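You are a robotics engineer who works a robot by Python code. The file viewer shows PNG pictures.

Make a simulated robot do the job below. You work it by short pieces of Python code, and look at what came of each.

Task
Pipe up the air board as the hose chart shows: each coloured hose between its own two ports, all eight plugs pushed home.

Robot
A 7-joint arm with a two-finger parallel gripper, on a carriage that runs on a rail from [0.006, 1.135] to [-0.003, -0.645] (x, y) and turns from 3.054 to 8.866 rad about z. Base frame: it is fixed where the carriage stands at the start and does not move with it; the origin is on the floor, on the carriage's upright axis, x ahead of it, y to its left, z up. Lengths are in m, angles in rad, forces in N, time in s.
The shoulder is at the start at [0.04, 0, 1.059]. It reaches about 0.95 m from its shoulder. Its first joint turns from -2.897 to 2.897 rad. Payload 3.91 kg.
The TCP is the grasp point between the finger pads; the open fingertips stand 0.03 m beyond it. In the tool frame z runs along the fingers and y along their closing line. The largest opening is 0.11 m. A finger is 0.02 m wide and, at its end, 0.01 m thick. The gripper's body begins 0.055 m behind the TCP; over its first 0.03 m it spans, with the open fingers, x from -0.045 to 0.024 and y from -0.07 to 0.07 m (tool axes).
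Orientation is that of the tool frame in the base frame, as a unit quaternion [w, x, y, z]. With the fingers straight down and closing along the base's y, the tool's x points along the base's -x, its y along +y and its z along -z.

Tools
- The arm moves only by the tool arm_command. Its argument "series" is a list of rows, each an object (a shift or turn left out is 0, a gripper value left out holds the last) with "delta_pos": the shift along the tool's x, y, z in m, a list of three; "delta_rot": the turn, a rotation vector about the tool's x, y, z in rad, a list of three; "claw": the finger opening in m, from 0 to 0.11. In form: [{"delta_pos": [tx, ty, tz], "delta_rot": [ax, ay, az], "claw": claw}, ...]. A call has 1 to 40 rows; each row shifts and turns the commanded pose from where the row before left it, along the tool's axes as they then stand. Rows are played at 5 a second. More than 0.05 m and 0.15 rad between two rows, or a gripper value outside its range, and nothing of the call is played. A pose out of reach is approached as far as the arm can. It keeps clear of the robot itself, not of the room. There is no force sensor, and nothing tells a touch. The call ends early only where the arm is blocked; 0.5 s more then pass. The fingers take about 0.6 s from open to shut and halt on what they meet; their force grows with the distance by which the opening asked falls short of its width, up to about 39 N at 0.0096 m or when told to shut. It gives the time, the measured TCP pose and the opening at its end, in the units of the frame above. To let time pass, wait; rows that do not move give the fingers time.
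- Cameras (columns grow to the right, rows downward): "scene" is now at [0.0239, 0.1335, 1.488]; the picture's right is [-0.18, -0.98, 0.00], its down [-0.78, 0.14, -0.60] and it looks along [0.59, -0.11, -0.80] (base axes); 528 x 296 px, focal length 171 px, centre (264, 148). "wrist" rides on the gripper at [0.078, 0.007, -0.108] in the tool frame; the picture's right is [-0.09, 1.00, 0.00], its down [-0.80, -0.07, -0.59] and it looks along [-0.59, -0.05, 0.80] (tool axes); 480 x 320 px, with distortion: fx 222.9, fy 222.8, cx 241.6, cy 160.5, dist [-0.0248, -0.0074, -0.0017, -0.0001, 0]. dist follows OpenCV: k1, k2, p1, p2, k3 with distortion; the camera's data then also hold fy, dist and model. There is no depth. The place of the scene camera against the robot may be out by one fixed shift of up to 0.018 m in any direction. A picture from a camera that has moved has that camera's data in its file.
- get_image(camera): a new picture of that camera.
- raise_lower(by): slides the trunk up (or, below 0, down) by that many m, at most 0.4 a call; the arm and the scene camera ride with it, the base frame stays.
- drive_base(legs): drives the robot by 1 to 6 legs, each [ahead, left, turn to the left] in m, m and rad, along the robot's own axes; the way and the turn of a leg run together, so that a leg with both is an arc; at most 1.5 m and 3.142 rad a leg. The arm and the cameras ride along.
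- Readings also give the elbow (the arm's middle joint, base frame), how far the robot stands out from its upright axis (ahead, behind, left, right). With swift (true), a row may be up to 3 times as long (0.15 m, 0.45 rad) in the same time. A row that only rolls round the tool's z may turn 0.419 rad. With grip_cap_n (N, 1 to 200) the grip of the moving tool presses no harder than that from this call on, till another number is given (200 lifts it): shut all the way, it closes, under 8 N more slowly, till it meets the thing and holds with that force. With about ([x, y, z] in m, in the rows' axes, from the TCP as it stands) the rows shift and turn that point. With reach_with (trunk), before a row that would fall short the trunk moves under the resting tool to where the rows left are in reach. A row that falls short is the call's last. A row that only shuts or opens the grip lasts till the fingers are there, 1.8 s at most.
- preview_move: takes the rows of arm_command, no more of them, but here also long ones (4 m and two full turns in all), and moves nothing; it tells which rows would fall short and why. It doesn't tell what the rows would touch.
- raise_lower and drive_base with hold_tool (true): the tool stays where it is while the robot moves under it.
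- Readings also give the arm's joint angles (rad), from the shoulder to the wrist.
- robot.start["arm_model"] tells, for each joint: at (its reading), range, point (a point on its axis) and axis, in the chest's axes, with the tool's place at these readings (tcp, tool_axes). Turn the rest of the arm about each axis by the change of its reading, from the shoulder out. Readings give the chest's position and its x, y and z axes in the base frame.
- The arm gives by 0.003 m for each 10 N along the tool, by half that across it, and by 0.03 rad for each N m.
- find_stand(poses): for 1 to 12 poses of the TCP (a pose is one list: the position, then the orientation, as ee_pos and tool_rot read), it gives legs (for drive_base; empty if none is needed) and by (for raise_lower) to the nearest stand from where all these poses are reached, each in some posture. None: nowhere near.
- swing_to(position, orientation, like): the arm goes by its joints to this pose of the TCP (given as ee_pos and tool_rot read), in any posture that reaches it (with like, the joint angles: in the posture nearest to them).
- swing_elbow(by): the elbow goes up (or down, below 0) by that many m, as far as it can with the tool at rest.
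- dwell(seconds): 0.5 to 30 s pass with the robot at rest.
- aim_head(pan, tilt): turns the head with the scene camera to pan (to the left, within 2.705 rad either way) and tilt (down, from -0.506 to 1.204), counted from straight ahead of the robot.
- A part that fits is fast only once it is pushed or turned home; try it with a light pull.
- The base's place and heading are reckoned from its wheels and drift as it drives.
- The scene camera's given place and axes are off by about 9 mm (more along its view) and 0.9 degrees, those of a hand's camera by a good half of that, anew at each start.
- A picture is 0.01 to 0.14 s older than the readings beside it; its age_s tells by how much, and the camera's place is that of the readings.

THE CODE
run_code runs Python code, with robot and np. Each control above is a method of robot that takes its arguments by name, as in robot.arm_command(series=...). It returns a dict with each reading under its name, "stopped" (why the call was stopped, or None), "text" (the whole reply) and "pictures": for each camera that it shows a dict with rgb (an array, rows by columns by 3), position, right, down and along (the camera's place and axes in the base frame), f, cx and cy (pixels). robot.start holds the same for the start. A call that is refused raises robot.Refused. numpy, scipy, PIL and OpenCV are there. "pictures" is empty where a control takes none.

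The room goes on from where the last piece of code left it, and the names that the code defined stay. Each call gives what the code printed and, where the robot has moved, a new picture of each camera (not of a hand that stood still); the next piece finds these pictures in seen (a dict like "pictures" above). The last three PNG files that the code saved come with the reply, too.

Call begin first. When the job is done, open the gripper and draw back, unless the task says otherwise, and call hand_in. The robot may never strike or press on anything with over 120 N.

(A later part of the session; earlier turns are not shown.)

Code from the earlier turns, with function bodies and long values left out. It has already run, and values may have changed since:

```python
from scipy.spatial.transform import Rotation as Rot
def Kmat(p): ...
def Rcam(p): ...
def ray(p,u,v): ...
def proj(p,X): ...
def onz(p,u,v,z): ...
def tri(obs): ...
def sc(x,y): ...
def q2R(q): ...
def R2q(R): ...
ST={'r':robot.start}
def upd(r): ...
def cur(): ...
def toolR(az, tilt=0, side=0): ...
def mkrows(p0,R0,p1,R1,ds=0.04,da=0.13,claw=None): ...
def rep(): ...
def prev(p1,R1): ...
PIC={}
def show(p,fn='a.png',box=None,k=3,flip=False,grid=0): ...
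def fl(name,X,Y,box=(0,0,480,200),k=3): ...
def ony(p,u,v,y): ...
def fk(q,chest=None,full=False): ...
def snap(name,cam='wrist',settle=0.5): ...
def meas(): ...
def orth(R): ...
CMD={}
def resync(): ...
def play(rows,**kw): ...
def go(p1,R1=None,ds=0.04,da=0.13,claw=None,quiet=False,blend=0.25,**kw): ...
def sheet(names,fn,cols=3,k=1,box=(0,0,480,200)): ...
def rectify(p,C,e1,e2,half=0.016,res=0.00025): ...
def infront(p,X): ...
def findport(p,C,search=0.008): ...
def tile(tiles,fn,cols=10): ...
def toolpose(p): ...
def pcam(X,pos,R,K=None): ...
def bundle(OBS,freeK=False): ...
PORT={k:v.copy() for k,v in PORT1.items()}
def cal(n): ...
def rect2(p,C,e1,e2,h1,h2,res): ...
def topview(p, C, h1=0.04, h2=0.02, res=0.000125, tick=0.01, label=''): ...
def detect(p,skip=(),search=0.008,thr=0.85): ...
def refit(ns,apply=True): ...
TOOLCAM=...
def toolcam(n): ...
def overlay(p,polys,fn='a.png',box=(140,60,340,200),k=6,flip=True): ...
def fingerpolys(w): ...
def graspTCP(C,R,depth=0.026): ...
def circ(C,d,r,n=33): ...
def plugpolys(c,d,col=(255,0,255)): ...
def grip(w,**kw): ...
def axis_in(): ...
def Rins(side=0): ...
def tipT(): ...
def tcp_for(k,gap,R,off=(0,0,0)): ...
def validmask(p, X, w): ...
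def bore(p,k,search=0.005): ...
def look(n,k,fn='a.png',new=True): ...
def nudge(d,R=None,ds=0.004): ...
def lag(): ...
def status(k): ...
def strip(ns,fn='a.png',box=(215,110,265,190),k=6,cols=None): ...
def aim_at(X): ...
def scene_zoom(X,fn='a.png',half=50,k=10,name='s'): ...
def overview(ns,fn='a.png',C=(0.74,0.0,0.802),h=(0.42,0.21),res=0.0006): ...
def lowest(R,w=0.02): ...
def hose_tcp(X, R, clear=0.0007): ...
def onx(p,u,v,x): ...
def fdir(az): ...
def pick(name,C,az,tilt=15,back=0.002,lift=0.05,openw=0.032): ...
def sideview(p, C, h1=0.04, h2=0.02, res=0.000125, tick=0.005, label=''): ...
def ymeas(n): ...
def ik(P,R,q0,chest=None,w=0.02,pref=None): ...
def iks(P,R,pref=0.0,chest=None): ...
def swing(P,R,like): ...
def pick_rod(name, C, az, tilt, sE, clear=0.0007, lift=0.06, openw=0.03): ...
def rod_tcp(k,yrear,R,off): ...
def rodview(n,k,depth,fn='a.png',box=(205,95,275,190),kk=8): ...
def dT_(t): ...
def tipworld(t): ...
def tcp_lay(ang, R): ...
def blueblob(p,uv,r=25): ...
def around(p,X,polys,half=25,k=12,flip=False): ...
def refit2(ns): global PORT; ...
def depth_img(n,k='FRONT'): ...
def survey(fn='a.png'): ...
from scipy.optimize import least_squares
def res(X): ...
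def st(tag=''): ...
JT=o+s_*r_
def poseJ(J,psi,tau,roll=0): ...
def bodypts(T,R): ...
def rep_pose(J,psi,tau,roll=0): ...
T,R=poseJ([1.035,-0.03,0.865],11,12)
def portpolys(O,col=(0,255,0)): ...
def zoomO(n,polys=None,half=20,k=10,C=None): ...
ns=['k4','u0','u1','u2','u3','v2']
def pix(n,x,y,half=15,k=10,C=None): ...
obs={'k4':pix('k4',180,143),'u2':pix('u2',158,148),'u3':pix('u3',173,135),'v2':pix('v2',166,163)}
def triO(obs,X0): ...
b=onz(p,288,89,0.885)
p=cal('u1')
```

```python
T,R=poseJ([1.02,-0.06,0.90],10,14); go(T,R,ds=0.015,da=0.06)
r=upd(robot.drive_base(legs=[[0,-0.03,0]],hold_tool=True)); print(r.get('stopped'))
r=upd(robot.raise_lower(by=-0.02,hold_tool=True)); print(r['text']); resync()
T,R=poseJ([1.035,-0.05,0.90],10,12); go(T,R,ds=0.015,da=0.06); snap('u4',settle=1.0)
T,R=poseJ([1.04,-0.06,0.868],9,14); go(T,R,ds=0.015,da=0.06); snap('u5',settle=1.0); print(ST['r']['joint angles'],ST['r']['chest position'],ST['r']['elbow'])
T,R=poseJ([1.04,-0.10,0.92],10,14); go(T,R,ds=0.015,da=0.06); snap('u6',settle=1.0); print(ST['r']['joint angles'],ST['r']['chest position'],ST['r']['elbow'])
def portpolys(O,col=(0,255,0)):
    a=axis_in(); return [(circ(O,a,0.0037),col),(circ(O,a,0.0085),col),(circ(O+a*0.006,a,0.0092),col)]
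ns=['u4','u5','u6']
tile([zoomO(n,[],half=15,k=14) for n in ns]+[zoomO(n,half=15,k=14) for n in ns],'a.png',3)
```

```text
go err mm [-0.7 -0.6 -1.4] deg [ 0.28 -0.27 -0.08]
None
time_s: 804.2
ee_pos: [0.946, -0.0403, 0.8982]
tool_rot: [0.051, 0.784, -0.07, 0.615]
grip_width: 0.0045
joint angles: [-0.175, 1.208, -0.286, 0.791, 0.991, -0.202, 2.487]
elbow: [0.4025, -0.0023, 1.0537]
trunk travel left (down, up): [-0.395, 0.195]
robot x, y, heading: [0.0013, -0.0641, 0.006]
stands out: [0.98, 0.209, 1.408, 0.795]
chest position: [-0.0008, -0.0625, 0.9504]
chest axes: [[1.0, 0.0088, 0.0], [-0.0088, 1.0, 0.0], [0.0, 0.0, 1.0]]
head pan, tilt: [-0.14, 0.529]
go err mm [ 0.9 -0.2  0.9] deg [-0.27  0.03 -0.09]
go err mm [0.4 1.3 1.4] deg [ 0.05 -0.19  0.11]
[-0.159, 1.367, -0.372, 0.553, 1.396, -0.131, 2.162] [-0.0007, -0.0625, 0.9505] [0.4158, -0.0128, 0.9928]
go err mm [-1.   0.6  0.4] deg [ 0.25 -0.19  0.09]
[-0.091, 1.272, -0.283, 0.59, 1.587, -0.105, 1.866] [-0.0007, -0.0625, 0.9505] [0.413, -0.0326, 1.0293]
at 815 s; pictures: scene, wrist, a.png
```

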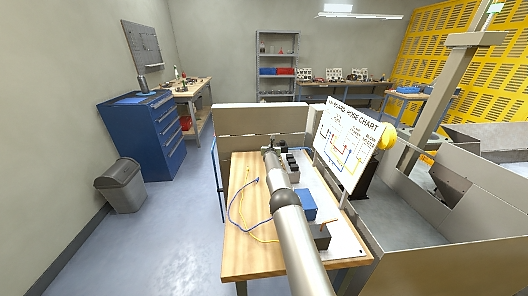

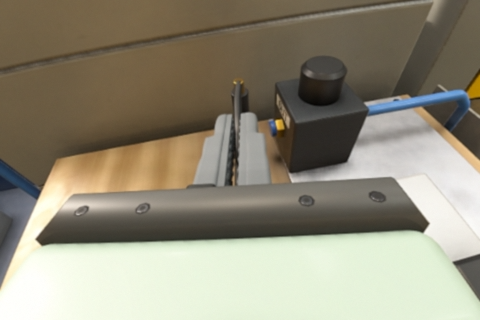

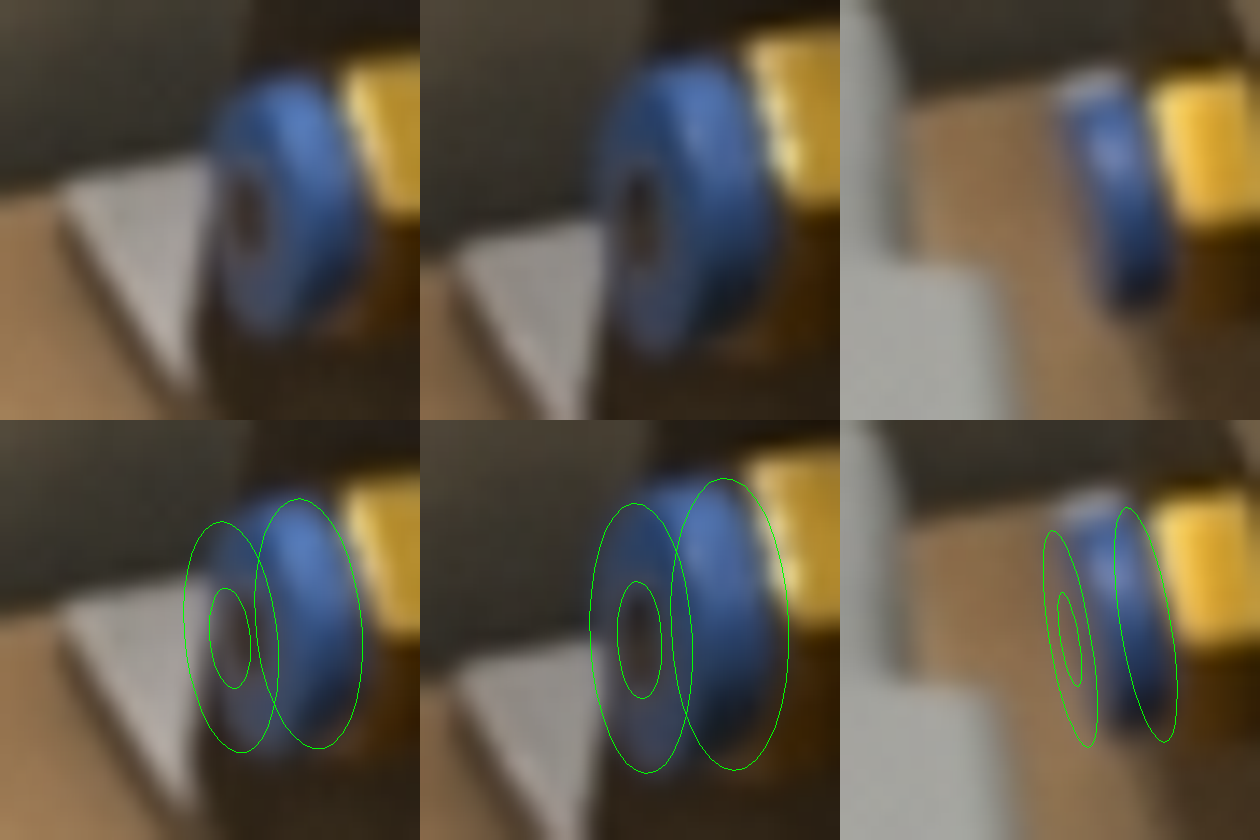

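```python
O=PORT['OUT']; O[1]=-0.1294
GP=np.array([-0.007,0,0.03]); LJ=np.linalg.norm(JT-GP); print(LJ)
def JT_from(u,v):
    o,r_=ray(TOOLCAM,u,v); b=(o-GP)@r_; c=(o-GP)@(o-GP)-LJ**2; s=-b+np.sqrt(b*b-c); s2=-b-np.sqrt(b*b-c)
    return min((o+s*r_,o+s2*r_),key=lambda X:np.linalg.norm(X-JT))
print(JT, JT_from(238.2,80.8))
o,r_=ray(TOOLCAM,238.2,80.8); JT=o+((JT-o)@r_)*r_; print(JT)
JS={}
def jgo(J,psi=None,tau=None,ds=0.004,da=0.03):
    psi=JS['psi'] if psi is None else psi; tau=JS['tau'] if tau is None else tau
    T,R=poseJ(J,psi,tau); ok=play(mkrows(CMD['p'],CMD['R'],T,R,ds,da))
    if ok: CMD['p']=T; CMD['R']=R
    JS.update(J=np.array(J,float),psi=psi,tau=tau); return ok
def jst(tag=''):
    p,R=meas(); J=p+R@JT; print(tag,'J-O cmd',((JS['J']-O)*1000).round(1),'meas',((J-O)*1000).round(1),'j4',ST['r']['joint angles'][3],'w',ST['r']['grip_width'])
BOX=(220,55,310,135)
def sh(ns,fn='a.png',box=BOX,k=5,cols=4): tile([show(PIC[n],'tmp.jpg',box=box,k=k,grid=10) for n in ns],fn,cols)
tip=O+[0,-0.0055,0.0092]
T,R=poseJ(tip+[0,0,0.058],10,14); print(prev(T,R)); go(T,R,ds=0.01); go(T,R,ds=0.01); JS.update(J=tip+[0,0,0.058],psi=10,tau=14)
snap('a0',settle=2.0); jst('a0')
jgo(tip+[0,0,0.0505],ds=0.003); snap('a1'); jst('a1')
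ns=['a0','a1']
for i,th in enumerate((15,30,45,60,75,90)):
    t=np.radians(th); jgo(tip+[0,0.051*np.sin(t),0.051*np.cos(t)+0.003*np.sin(t)],10,14,ds=0.005); n='a%d'%(i+2); snap(n,settle=0); jst(n); ns.append(n)
sh(ns,box=(215,55,305,150))
```

```text
0.05065326261263425
[0.0204 0.0016 0.0726] [0.0189 0.0013 0.0735]
[0.0193 0.0014 0.0723]
every row is in reach
go err mm [-0.2  0.   1.3] deg [ 0.24 -0.27 -0.08]
go err mm [-0.3 -0.2  0.6] deg [ 0.17 -0.21 -0.12]
a0 J-O cmd [ 0.  -5.5 67.2] meas [-0.3 -5.5 68.1] j4 0.351 w 0.0045
a1 J-O cmd [ 0.  -5.5 59.7] meas [ 0.1 -5.3 59.5] j4 0.342 w 0.0045
a2 J-O cmd [ 0.   7.7 59.2] meas [ 0.8  7.2 59.7] j4 0.326 w 0.0045
a3 J-O cmd [ 0.  20.  54.9] meas [ 1.  20.9 54.3] j4 0.311 w 0.0044
a4 J-O cmd [ 0.  30.6 47.4] meas [-0.2 30.9 46.6] j4 0.358 w 0.0044
a5 J-O cmd [ 0.  38.7 37.3] meas [-0.3 39.6 36. ] j4 0.333 w 0.0044
a6 J-O cmd [ 0.  43.8 25.3] meas [-0.1 45.2 26. ] j4 0.311 w 0.0044
a7 J-O cmd [ 0.  45.5 12.2] meas [ 0.1 46.7 13.1] j4 0.3 w 0.0044
at 835 s; pictures: scene, wrist, a.png
```

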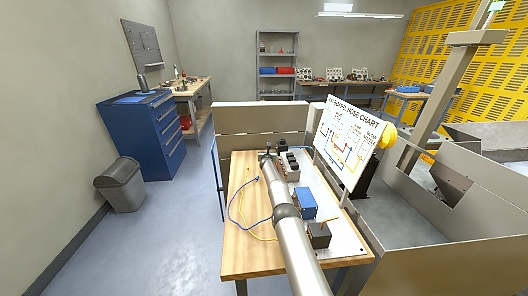

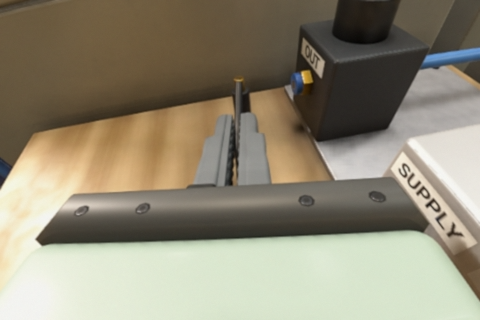

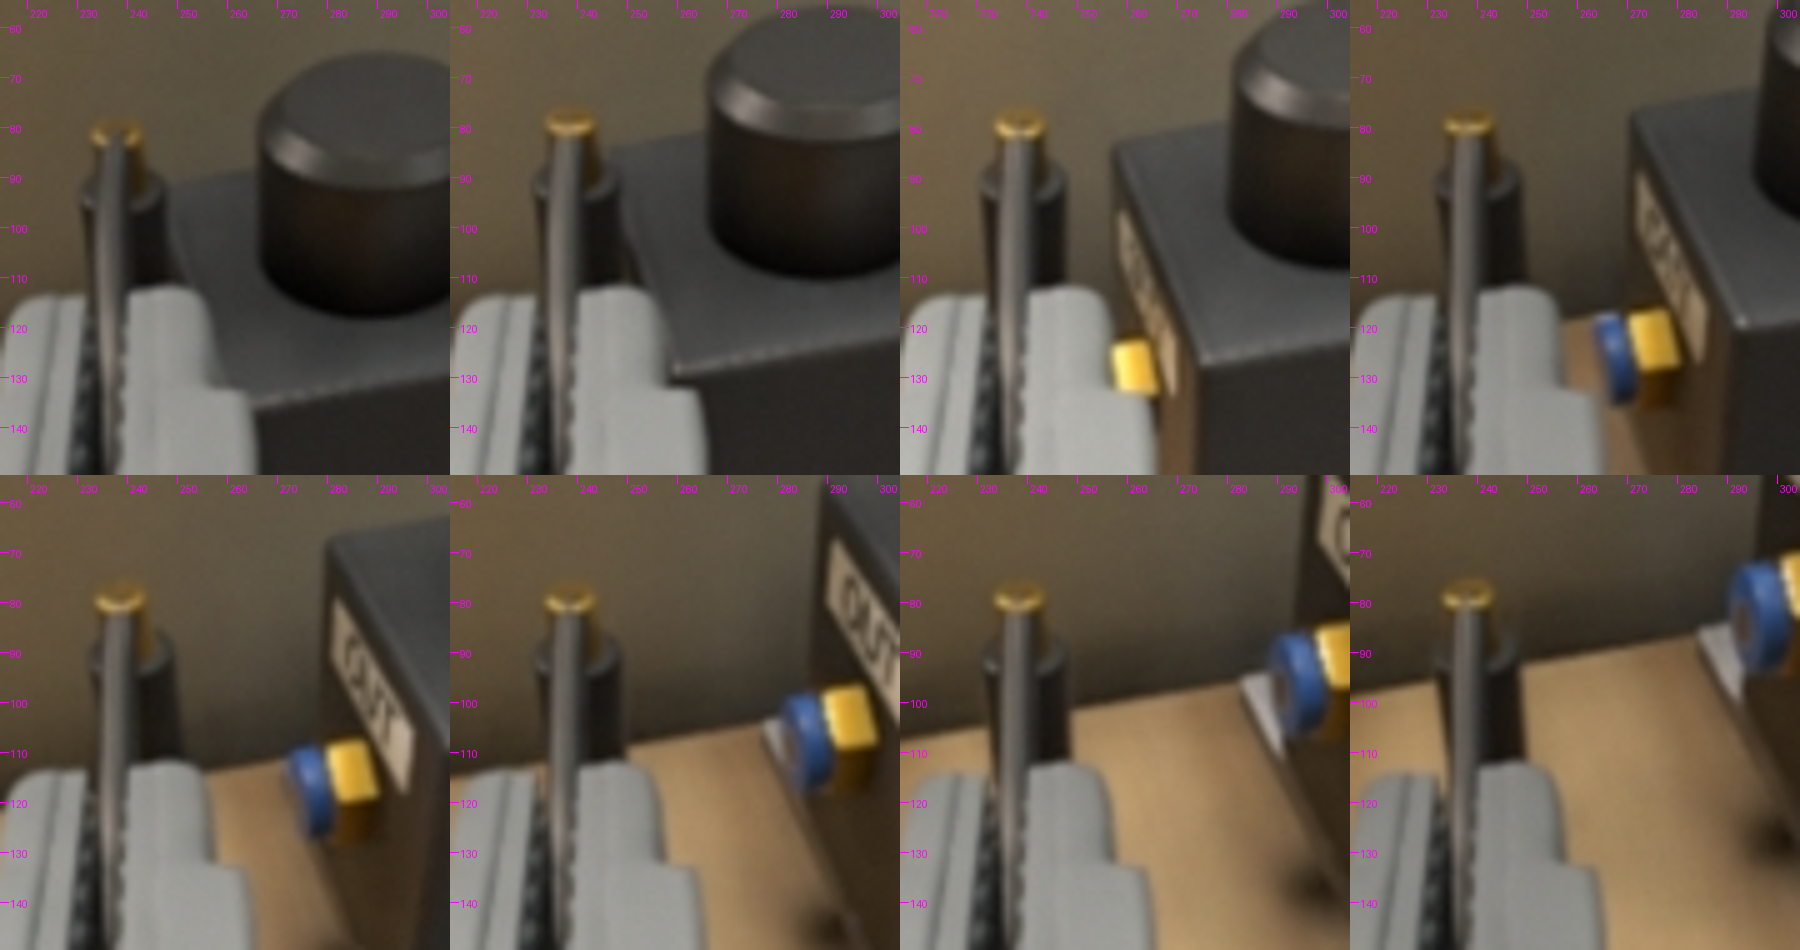

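```python
jgo(O+[0,0.03,0.06],ds=0.01); jgo(O+[0,0.005,0.069],ds=0.01)
tip=O+[0,-0.008,0.0092]
jgo(tip+[0,0,0.059],ds=0.004); snap('a0',settle=2.5); jst('a0')
jgo(tip+[0,0,0.047],ds=0.003); snap('a1'); jst('a1')
ns=['a0','a1']
for i,th in enumerate((10,20,32,45)):
    t=np.radians(th); jgo(tip+[0,0.047*np.sin(t),0.047*np.cos(t)+0.003*np.sin(t)-0.001*i],10,14,ds=0.003); n='a%d'%(i+2); snap(n,settle=0); jst(n); ns.append(n)
sh(ns,box=(215,55,305,150),cols=3,k=6)
```

```text
a0 J-O cmd [ 0.  -8.  68.2] meas [-0.1 -4.3 65.5] j4 0.339 w 0.0044
a1 J-O cmd [ 0.  -8.  56.2] meas [ 0.3 -5.  53.6] j4 0.311 w 0.0044
a2 J-O cmd [ 0.   0.2 56. ] meas [ 0.5  3.1 53.8] j4 0.33 w 0.0044
a3 J-O cmd [ 0.   8.1 53.4] meas [ 0.8  9.9 53.3] j4 0.318 w 0.0044
a4 J-O cmd [ 0.  16.9 48.6] meas [ 0.5 19.5 46.5] j4 0.337 w 0.0044
a5 J-O cmd [ 0.  25.2 41.6] meas [ 0.7 27.4 39.9] j4 0.319 w 0.0044
at 850 s; pictures: scene, wrist, a.png
```

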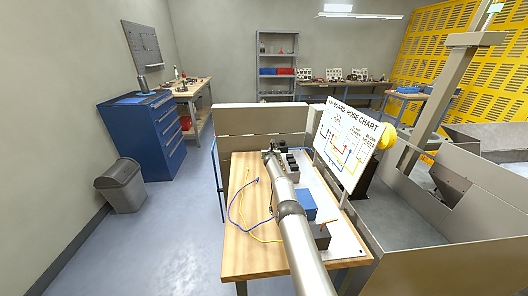

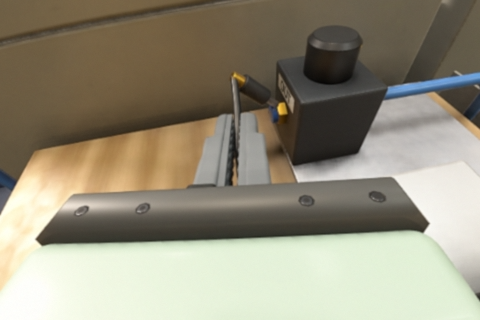

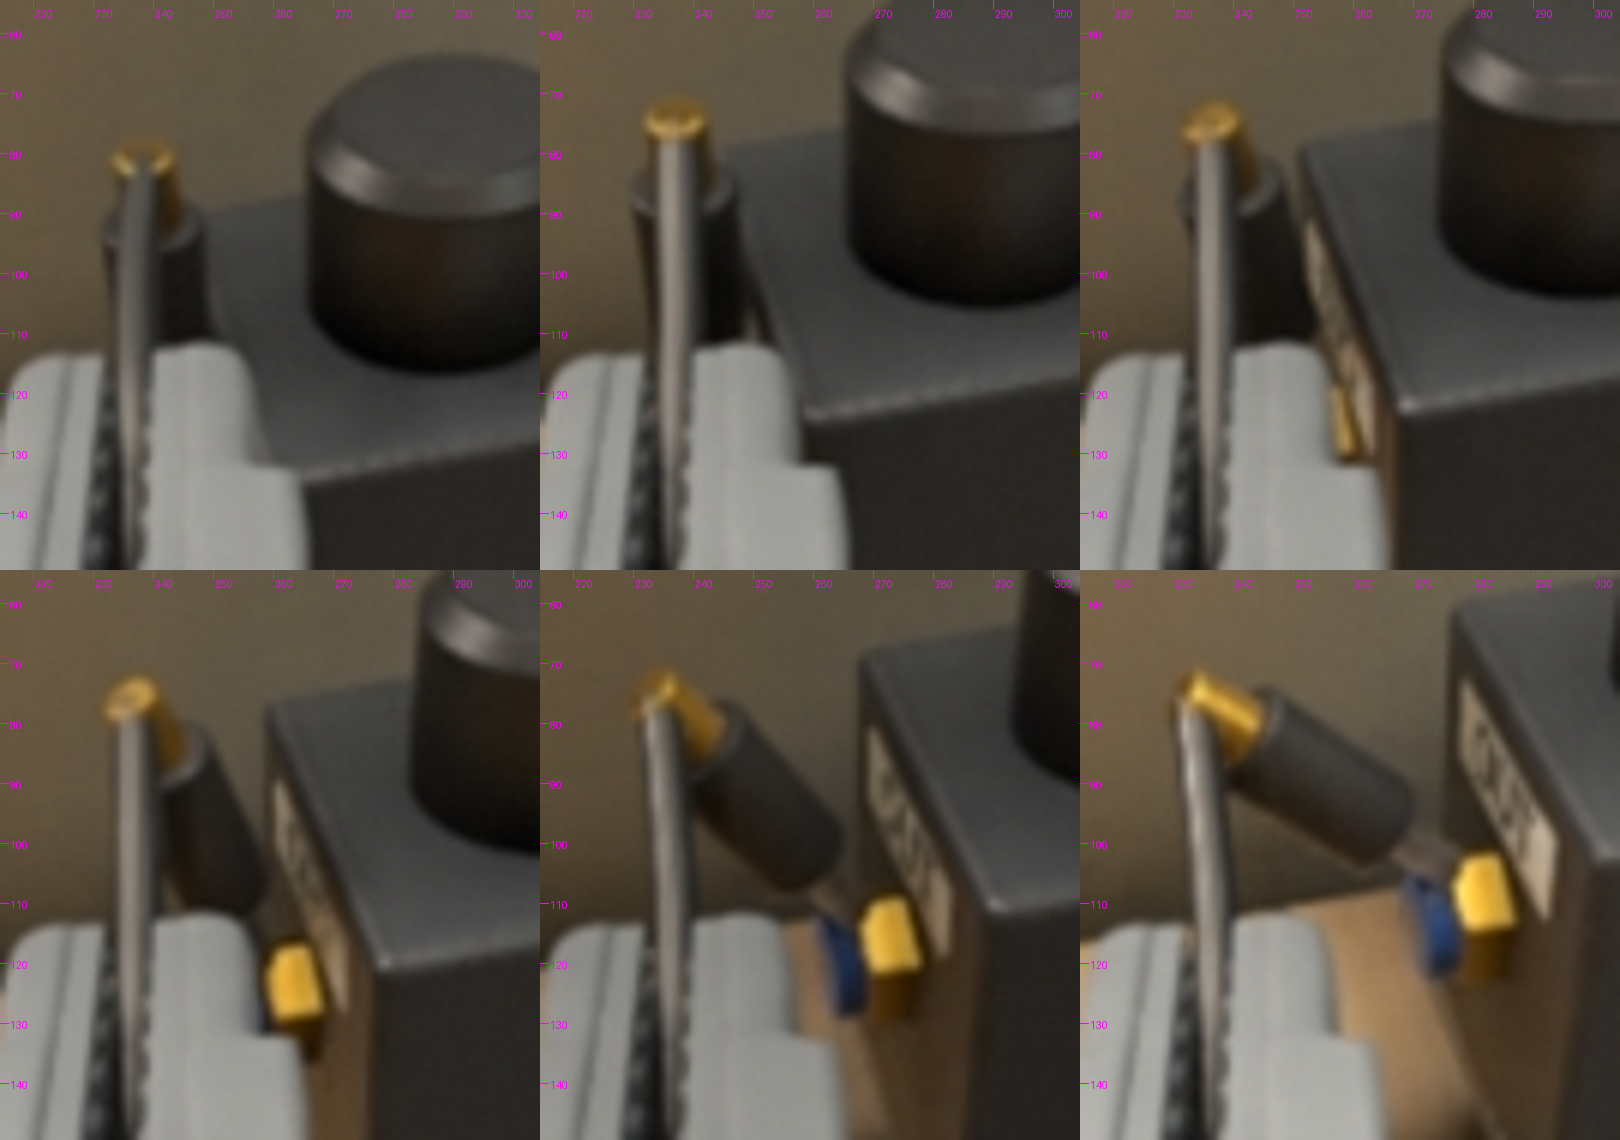

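```python
def onx(p,u,v,x):
    o,r=ray(p,u,v); return o+r*(x-o[0])/r[0]
p=cal('a5'); print('tip',((onx(p,276,104.5,O[0])-O)*1000).round(1),'J0',((onx(p,233.5,74.5,O[0])-O)*1000).round(1))
def jgo(J,psi=None,tau=None,ds=0.004,da=0.03,gain=0.6):
    psi=JS['psi'] if psi is None else psi; tau=JS['tau'] if tau is None else tau
    T,R=poseJ(J,psi,tau); ok=play(mkrows(CMD['p'],CMD['R'],T,R,ds,da))
    if ok:
        p,Rm=meas(); CMD['p']=T+gain*(p-T); CMD['R']=orth(Rot.from_rotvec(gain*0.5*Rot.from_matrix(Rm@R.T).as_rotvec()).as_matrix()@R)
    JS.update(J=np.array(J,float),psi=psi,tau=tau); return ok
resync()
tip=O+[0,-0.007,0.011]; ns=[]
for i,th in enumerate((60,72,84,96)):
    t=np.radians(th); jgo(tip+[0,0.047*np.sin(t),0.047*np.cos(t)],10-i*0.7,14,ds=0.003); n='a%d'%(i+6); snap(n,settle=0); jst(n); ns.append(n)
sh(ns,box=(220,50,320,130),cols=2,k=8)
```

```text
tip [ 0.  -4.8 10.3] J0 [ 0.  30.7 46.4]
a6 J-O cmd [ 0.  33.7 34.5] meas [ 0.8 31.9 36. ] j4 0.297 w 0.0044
a7 J-O cmd [ 0.  37.7 25.5] meas [ 0.4 38.9 25.1] j4 0.325 w 0.0044
a8 J-O cmd [ 0.  39.7 15.9] meas [ 0.1 39.5 15.6] j4 0.347 w 0.0044
a9 J-O cmd [ 0.  39.7  6.1] meas [ 1.  40.6  6.7] j4 0.321 w 0.0044
at 856 s; pictures: scene, wrist, a.png
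```

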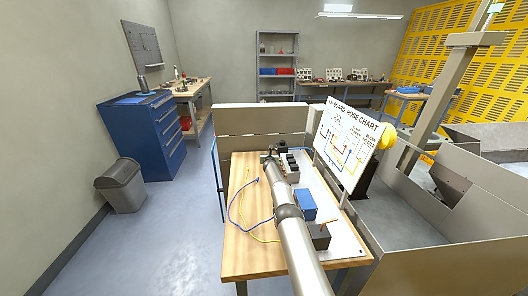

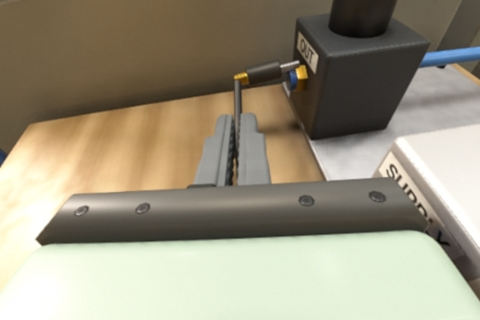

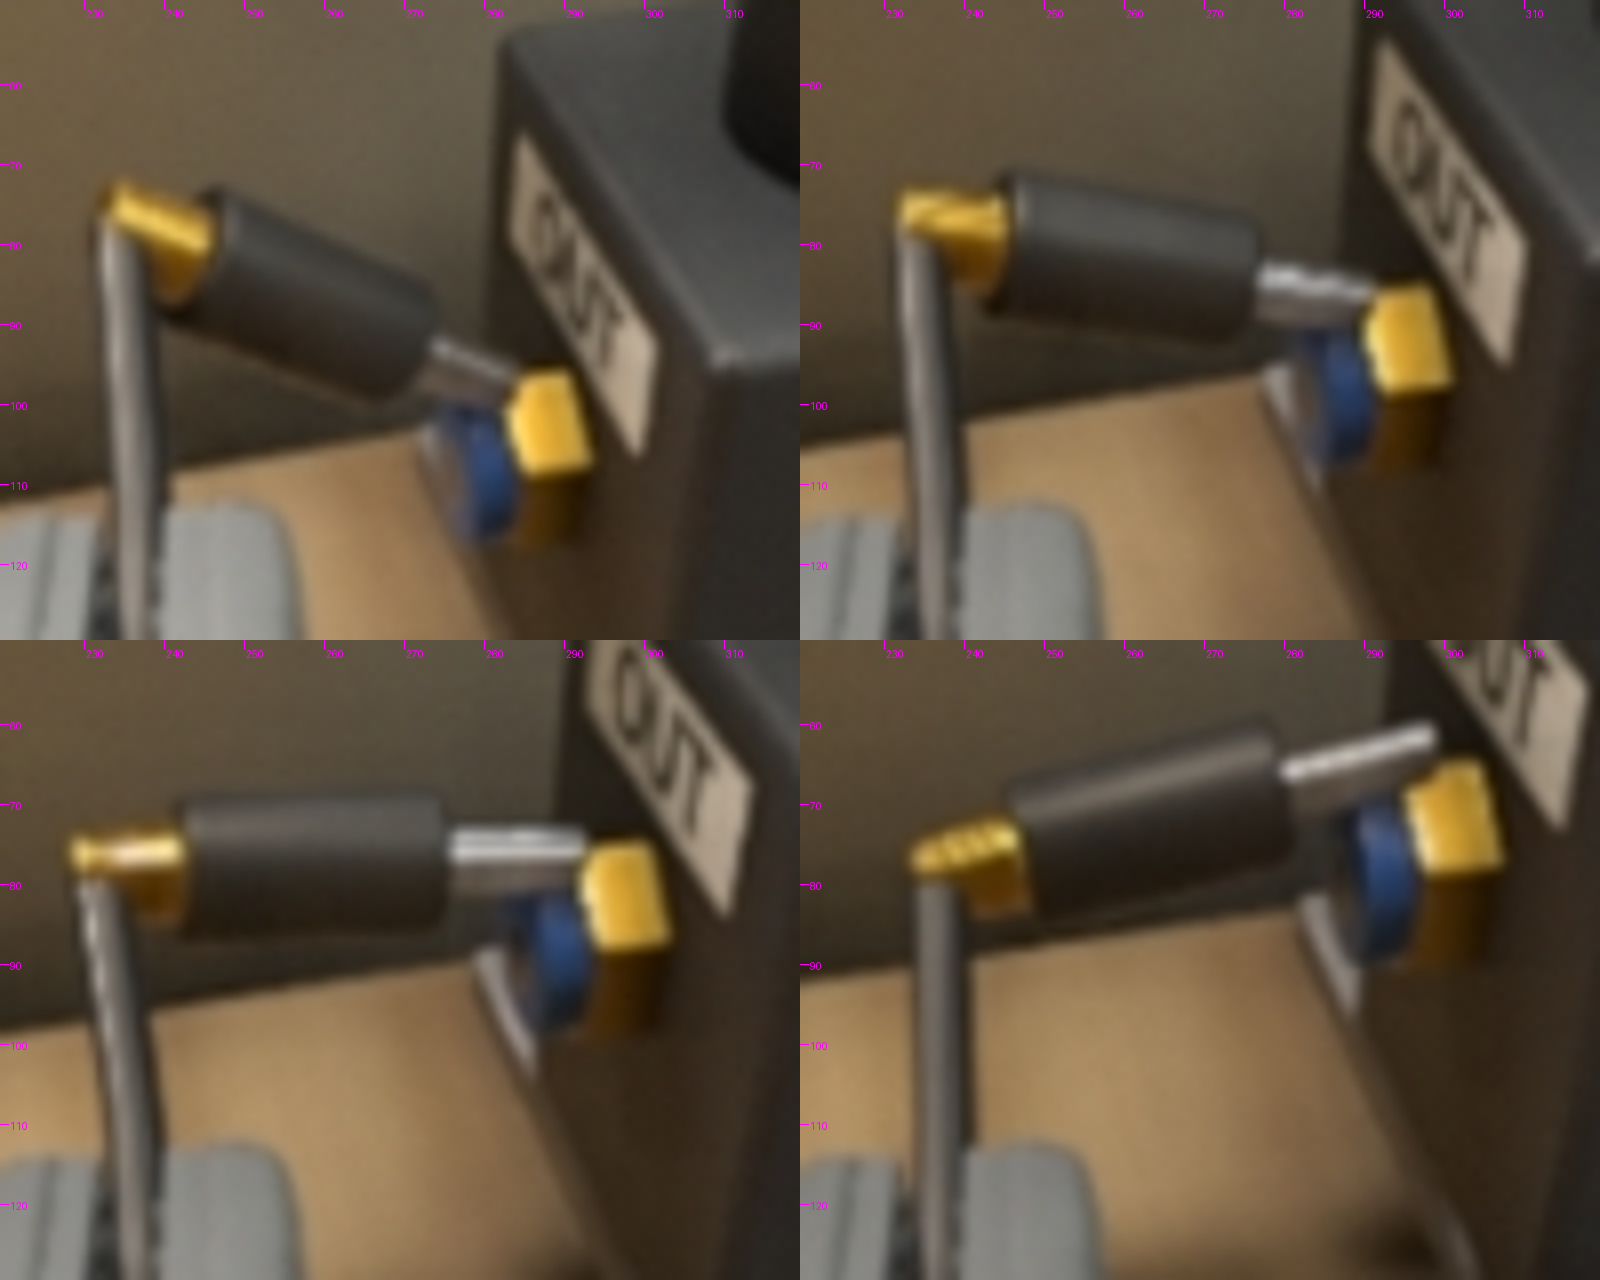

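```python
p=cal('a9'); print('tip',((onx(p,298.3,64.3,O[0])-O)*1000).round(1),'J0',((onx(p,235,78,O[0])-O)*1000).round(1))
print(ST['r']['chest position'],ST['r']['elbow'])
for a in ((8,14),(7,15),(7,16),(7,17)): rep_pose(O+[0,0.047,-0.016],*a)
for a in ((9,13),(10,12)): rep_pose(O+[0,0.036,0],*a)
```

```text
tip [ 0.  -7.9 13.5] J0 [ 0.  42.9 10.1]
[-0.0004, -0.0618, 0.951] [0.4198, -0.0528, 0.9521]
psi 8 tau 14 T [ 0.9768 -0.0706  0.832 ] wrist [ 0.78  -0.043  0.882] dist 0.7438 min y corner [ 0.922 -0.119  0.869] min z 0.802
psi 7 tau 15 T [ 0.9766 -0.0719  0.8333] wrist [ 0.78  -0.048  0.886] dist 0.7434 min y corner [ 0.923 -0.122  0.871] min z 0.804
psi 7 tau 16 T [ 0.9766 -0.0719  0.8346] wrist [ 0.781 -0.048  0.891] dist 0.744 min y corner [ 0.924 -0.122  0.873] min z 0.806
psi 7 tau 17 T [ 0.9767 -0.0719  0.8359] wrist [ 0.782 -0.048  0.896] dist 0.7447 min y corner [ 0.925 -0.122  0.875] min z 0.809
psi 9 tau 13 T [ 0.9771 -0.0803  0.8467] wrist [ 0.78  -0.049  0.893] dist 0.7426 min y corner [ 0.921 -0.128  0.882] min z 0.815
psi 10 tau 12 T [ 0.9774 -0.0791  0.8454] wrist [ 0.78  -0.044  0.888] dist 0.7432 min y corner [ 0.92  -0.126  0.88 ] min z 0.813
at 856 s; pictures: none, as the robot has not moved
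```

```python
ns=[]
def step(n,d,psi=None,tau=None,ds=0.003,gain=0.3,settle=0.0):
    jgo(O+np.array(d)*1e-3,psi,tau,ds=ds,gain=gain); snap(n,settle=settle); jst(n); ns.append(n)
step('b0',[0,40.5,-4],7.5,14.5); step('b1',[0,40.5,-14],7,15)
step('b2',[0,42,-14]); step('b3',[0,43.5,-14])
sh(ns,box=(225,30,325,110),cols=2,k=8)
```

```text
b0 J-O cmd [ 0.  40.5 -4. ] meas [ 0.4 39.3 -3.4] j4 0.332 w 0.0043
b1 J-O cmd [  0.   40.5 -14. ] meas [ -0.   40.1 -14.5] j4 0.251 w 0.0043
b2 J-O cmd [  0.  42. -14.] meas [ -0.1  40.5 -15. ] j4 0.321 w 0.0043
b3 J-O cmd [  0.   43.5 -14. ] meas [ -0.6  42.5 -12.8] j4 0.354 w 0.0043
at 859 s; pictures: scene, wrist, a.png
```

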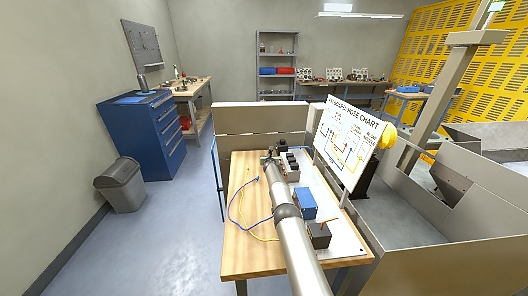

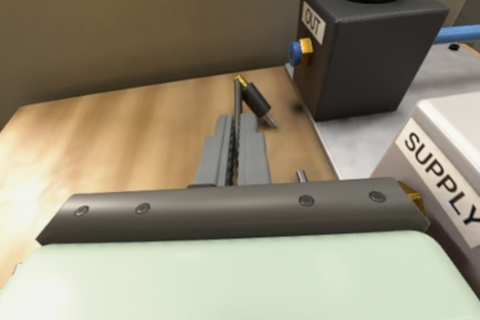

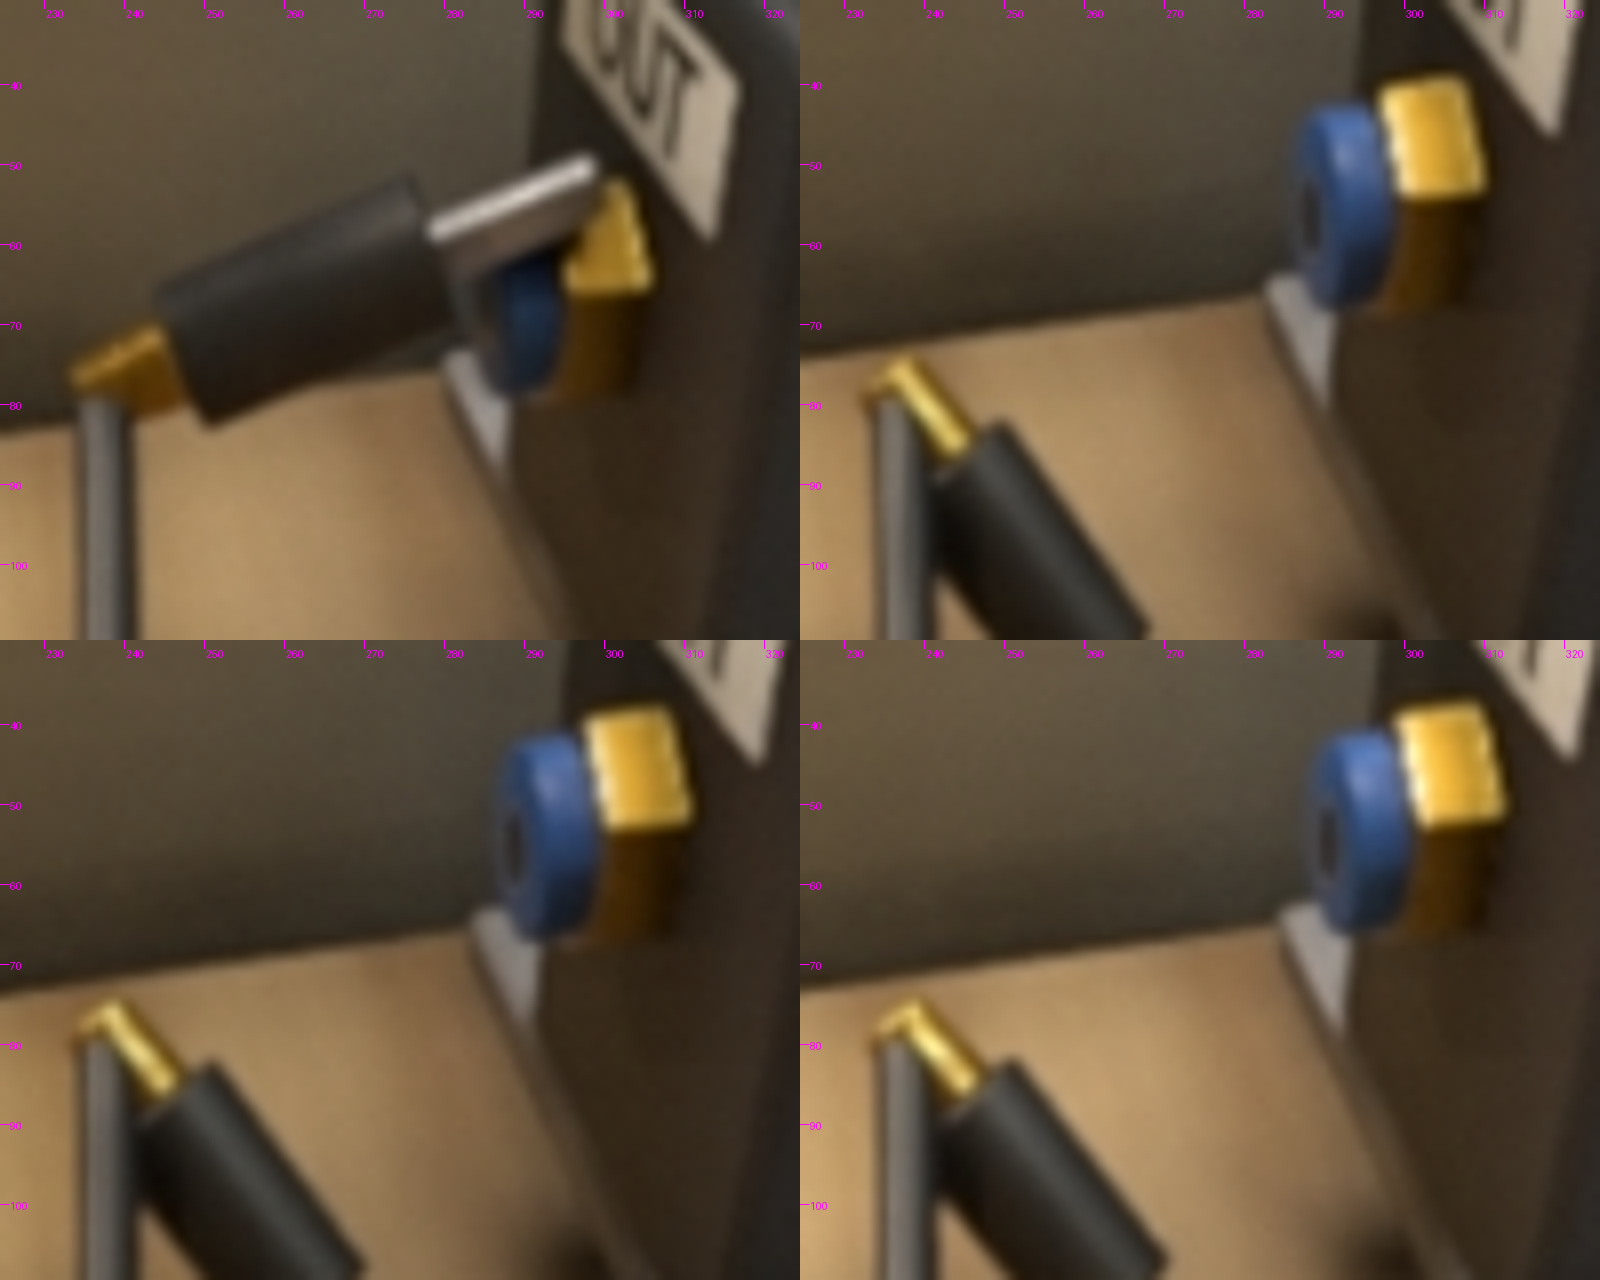

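```python
def jpix(n):
    # centre of the brass ferrule's end, by colour, near the nominal place
    im=PIC[n]['rgb'].astype(float); sub=im[70:86,228:248]; m=np.clip(sub[...,0]-sub[...,2]-55,0,None)
    if m.sum()<1: return None
    v,u=np.mgrid[70:86,228:248]; return np.array([(m*u).sum(),(m*v).sum()])/m.sum()
def settle_at(J,psi,tau,n=3,tol=0.0007):
    for i in range(n):
        jgo(J,psi,tau,gain=0.8); p,R=meas(); e=p+R@JT-J
        if np.linalg.norm(e)<tol and i>0: break
def start(y0,x0=0.0):
    global tip
    jgo(O+[0,0.042,0.03],9,14,ds=0.012); jgo(O+[0,0.03,0.06],10,14,ds=0.012); jgo(O+[0,0.01,0.069],ds=0.01)
    tip=O+[x0,y0,0.0092]; settle_at(tip+[0,0,0.057],10,14); snap('a0',settle=2.5); jst('a0'); print(jpix('a0'))
start(-0.0008)
jgo(tip+[0,0,0.0465],ds=0.003,gain=0.3); snap('a1'); jst('a1')
ns=['a0','a1']
for i,th in enumerate((12,25,40,55)):
    t=np.radians(th); jgo(tip+[0,0.046*np.sin(t),0.046*np.cos(t)],10,14,ds=0.003,gain=0.4); n='a%d'%(i+2); snap(n,settle=0); jst(n); ns.append(n)
sh(ns,box=(215,55,305,150),cols=3,k=6)
```

```text
a0 J-O cmd [ 0.  -0.8 66.2] meas [ 0.3 -0.3 66. ] j4 0.312 w 0.0042
[238.8534  81.5113]
a1 J-O cmd [ 0.  -0.8 55.7] meas [-0.1 -2.3 54.9] j4 0.323 w 0.0043
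a2 J-O cmd [ 0.   8.8 54.2] meas [-0.8  8.6 54.3] j4 0.363 w 0.0042
a3 J-O cmd [ 0.  18.6 50.9] meas [-0.1 18.8 51. ] j4 0.356 w 0.0042
a4 J-O cmd [ 0.  28.8 44.4] meas [-0.2 27.7 44.5] j4 0.365 w 0.0042
a5 J-O cmd [ 0.  36.9 35.6] meas [ 0.2 36.9 35.8] j4 0.351 w 0.0042
at 878 s; pictures: scene, wrist, a.png
```

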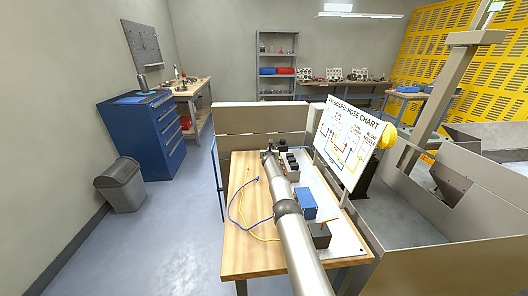

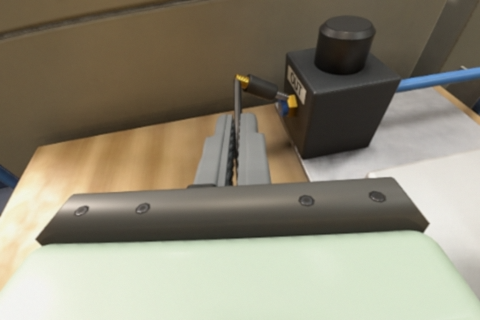

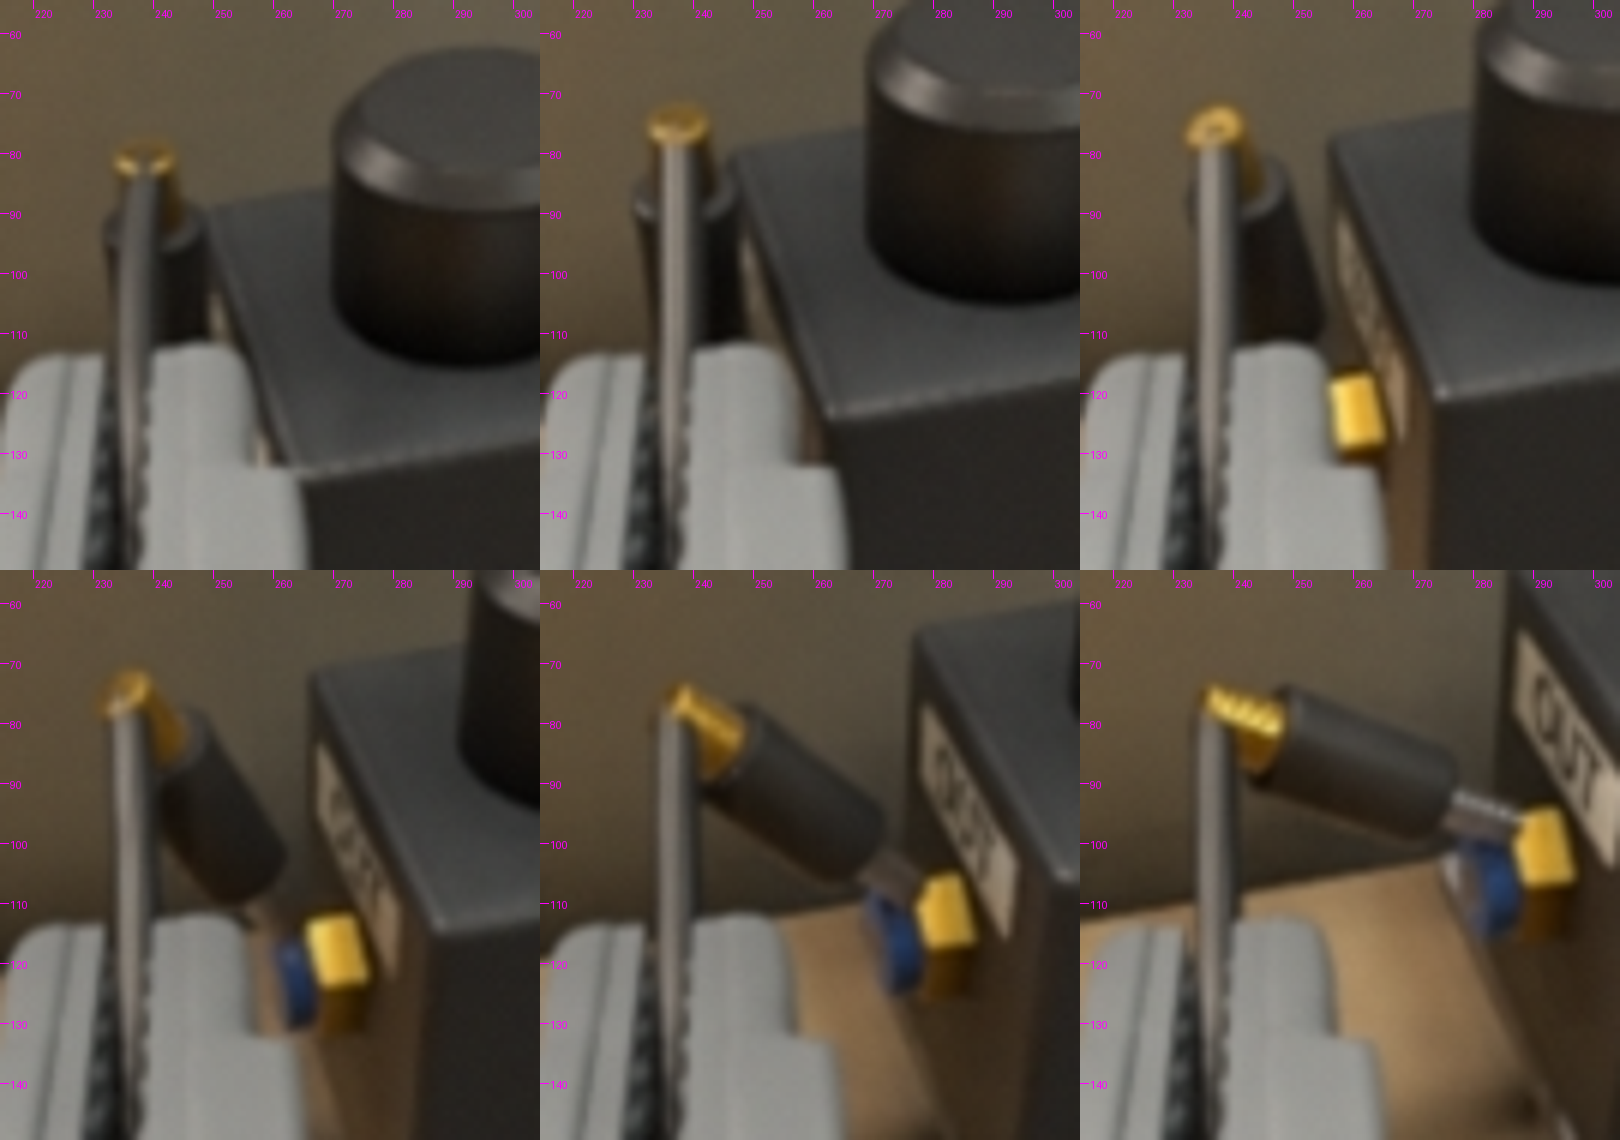

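```python
def start2(y0,x0=0.0,lift=True):
    global tip
    tip=O+[x0,y0,0.0092]
    if lift: jgo(O+[0,0.025,0.062],10,14,ds=0.012); jgo(O+[0,0.008,0.067],ds=0.01)
    settle_at(tip+[0,0,0.0545],10,14,n=4); snap('a0',settle=2.5); jst('a0'); print(jpix('a0'))
    jgo(tip+[0,0,0.050],ds=0.002,gain=0.3); jst('touch')
    jgo(tip+[0,0,0.047],ds=0.002,gain=0.3); snap('a1'); jst('a1')
def arc(ths,rad=0.0465,k0=2,zs=0.0):
    for i,th in enumerate(ths):
        t=np.radians(th); jgo(tip+[0,rad*np.sin(t),rad*np.cos(t)],10 if th<70 else 8,14,ds=0.003,gain=0.4); n='a%d'%(i+k0); snap(n,settle=0); jst(n); ns.append(n)
start2(0.0006); ns=['a0','a1']; arc((12,25,38,50))
sh(ns,box=(215,55,305,150),cols=3,k=6)
```

```text
a0 J-O cmd [ 0.   0.6 63.7] meas [-0.4  0.6 64.4] j4 0.375 w 0.0042
[240.2042  80.6708]
touch J-O cmd [ 0.   0.6 59.2] meas [-0.2 -0.9 57.9] j4 0.339 w 0.0042
a1 J-O cmd [ 0.   0.6 56.2] meas [-0.3 -0.1 57.1] j4 0.335 w 0.0042
a2 J-O cmd [ 0.  10.3 54.7] meas [-0.2 10.4 53.9] j4 0.339 w 0.0042
a3 J-O cmd [ 0.  20.3 51.3] meas [-1.  19.9 49.3] j4 0.367 w 0.0042
a4 J-O cmd [ 0.  29.2 45.8] meas [ 0.7 28.9 46.3] j4 0.333 w 0.0042
a5 J-O cmd [ 0.  36.2 39.1] meas [-0.3 38.3 39.6] j4 0.36 w 0.0042
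at 896 s; pictures: scene, wrist, a.png
```

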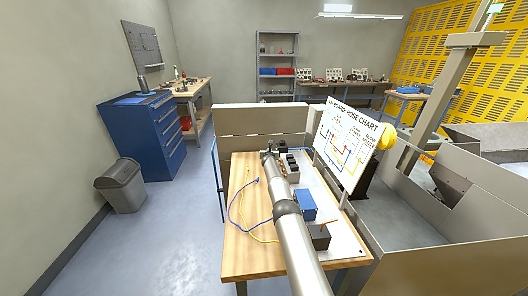

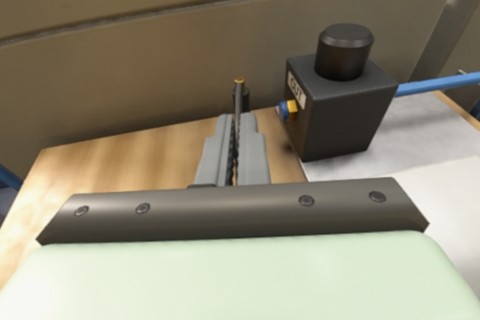

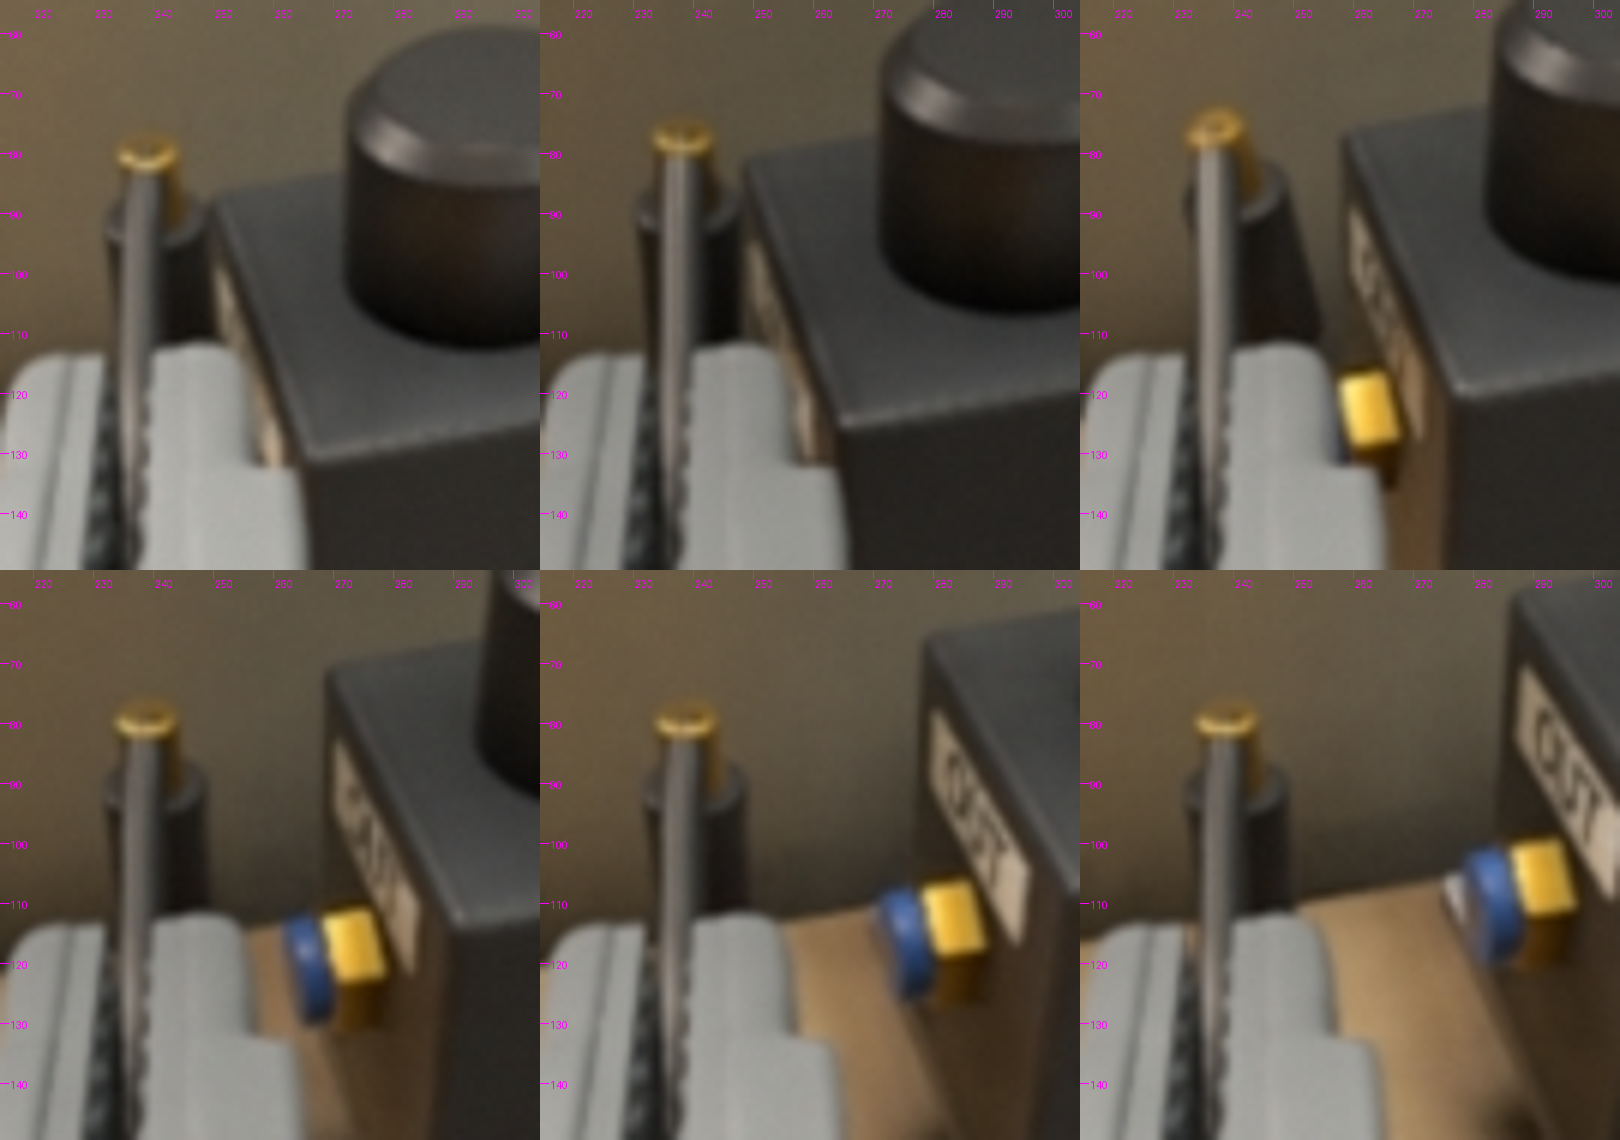

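```python
def level(y0=-0.0045,x0=0.0):
    global tip,ns
    start2(y0,x0); ns=[]
    tip=O+[x0,-0.0055,0.0105]
    for i,th in enumerate((15,30,45,60,72,84)):
        t=np.radians(th); rad=0.0465 if th<70 else 0.048
        jgo(tip+[0,rad*np.sin(t),rad*np.cos(t)],10 if th<70 else 8,14,ds=0.004,gain=0.4)
        if th in(45,84): n='a%d'%th; snap(n,settle=0); jst(n); ns.append(n)
level()
def quick(d,psi=7,tau=15,rows=2):
    T,R=poseJ(O+np.array(d)*1e-3,psi,tau); ds=np.linalg.norm(T-CMD['p'])/rows*1.01
    jgo(O+np.array(d)*1e-3,psi,tau,ds=ds,da=0.1,gain=0.3)
quick([0,47.5,-14]); snap('b0',settle=0); jst('b0'); snap('b1',settle=1.0); ns+=['b0','b1']
sh(ns,box=(225,35,325,125),cols=2,k=7)
```

```text
a0 J-O cmd [ 0.  -4.5 63.7] meas [-0.  -4.9 62.9] j4 0.311 w 0.0042
[240.0972  81.4201]
touch J-O cmd [ 0.  -4.5 59.2] meas [ 0.3 -4.4 58.3] j4 0.316 w 0.0042
a1 J-O cmd [ 0.  -4.5 56.2] meas [-0.2 -5.2 56.6] j4 0.342 w 0.0042
a45 J-O cmd [ 0.  27.4 43.4] meas [-0.4 27.2 43.2] j4 0.349 w 0.0042
a84 J-O cmd [ 0.  42.2 15.5] meas [-0.3 41.9 14. ] j4 0.353 w 0.0042
b0 J-O cmd [  0.   47.5 -14. ] meas [ -0.9  46.9 -15.9] j4 0.227 w 0.0042
at 916 s; pictures: scene, wrist, a.png
```

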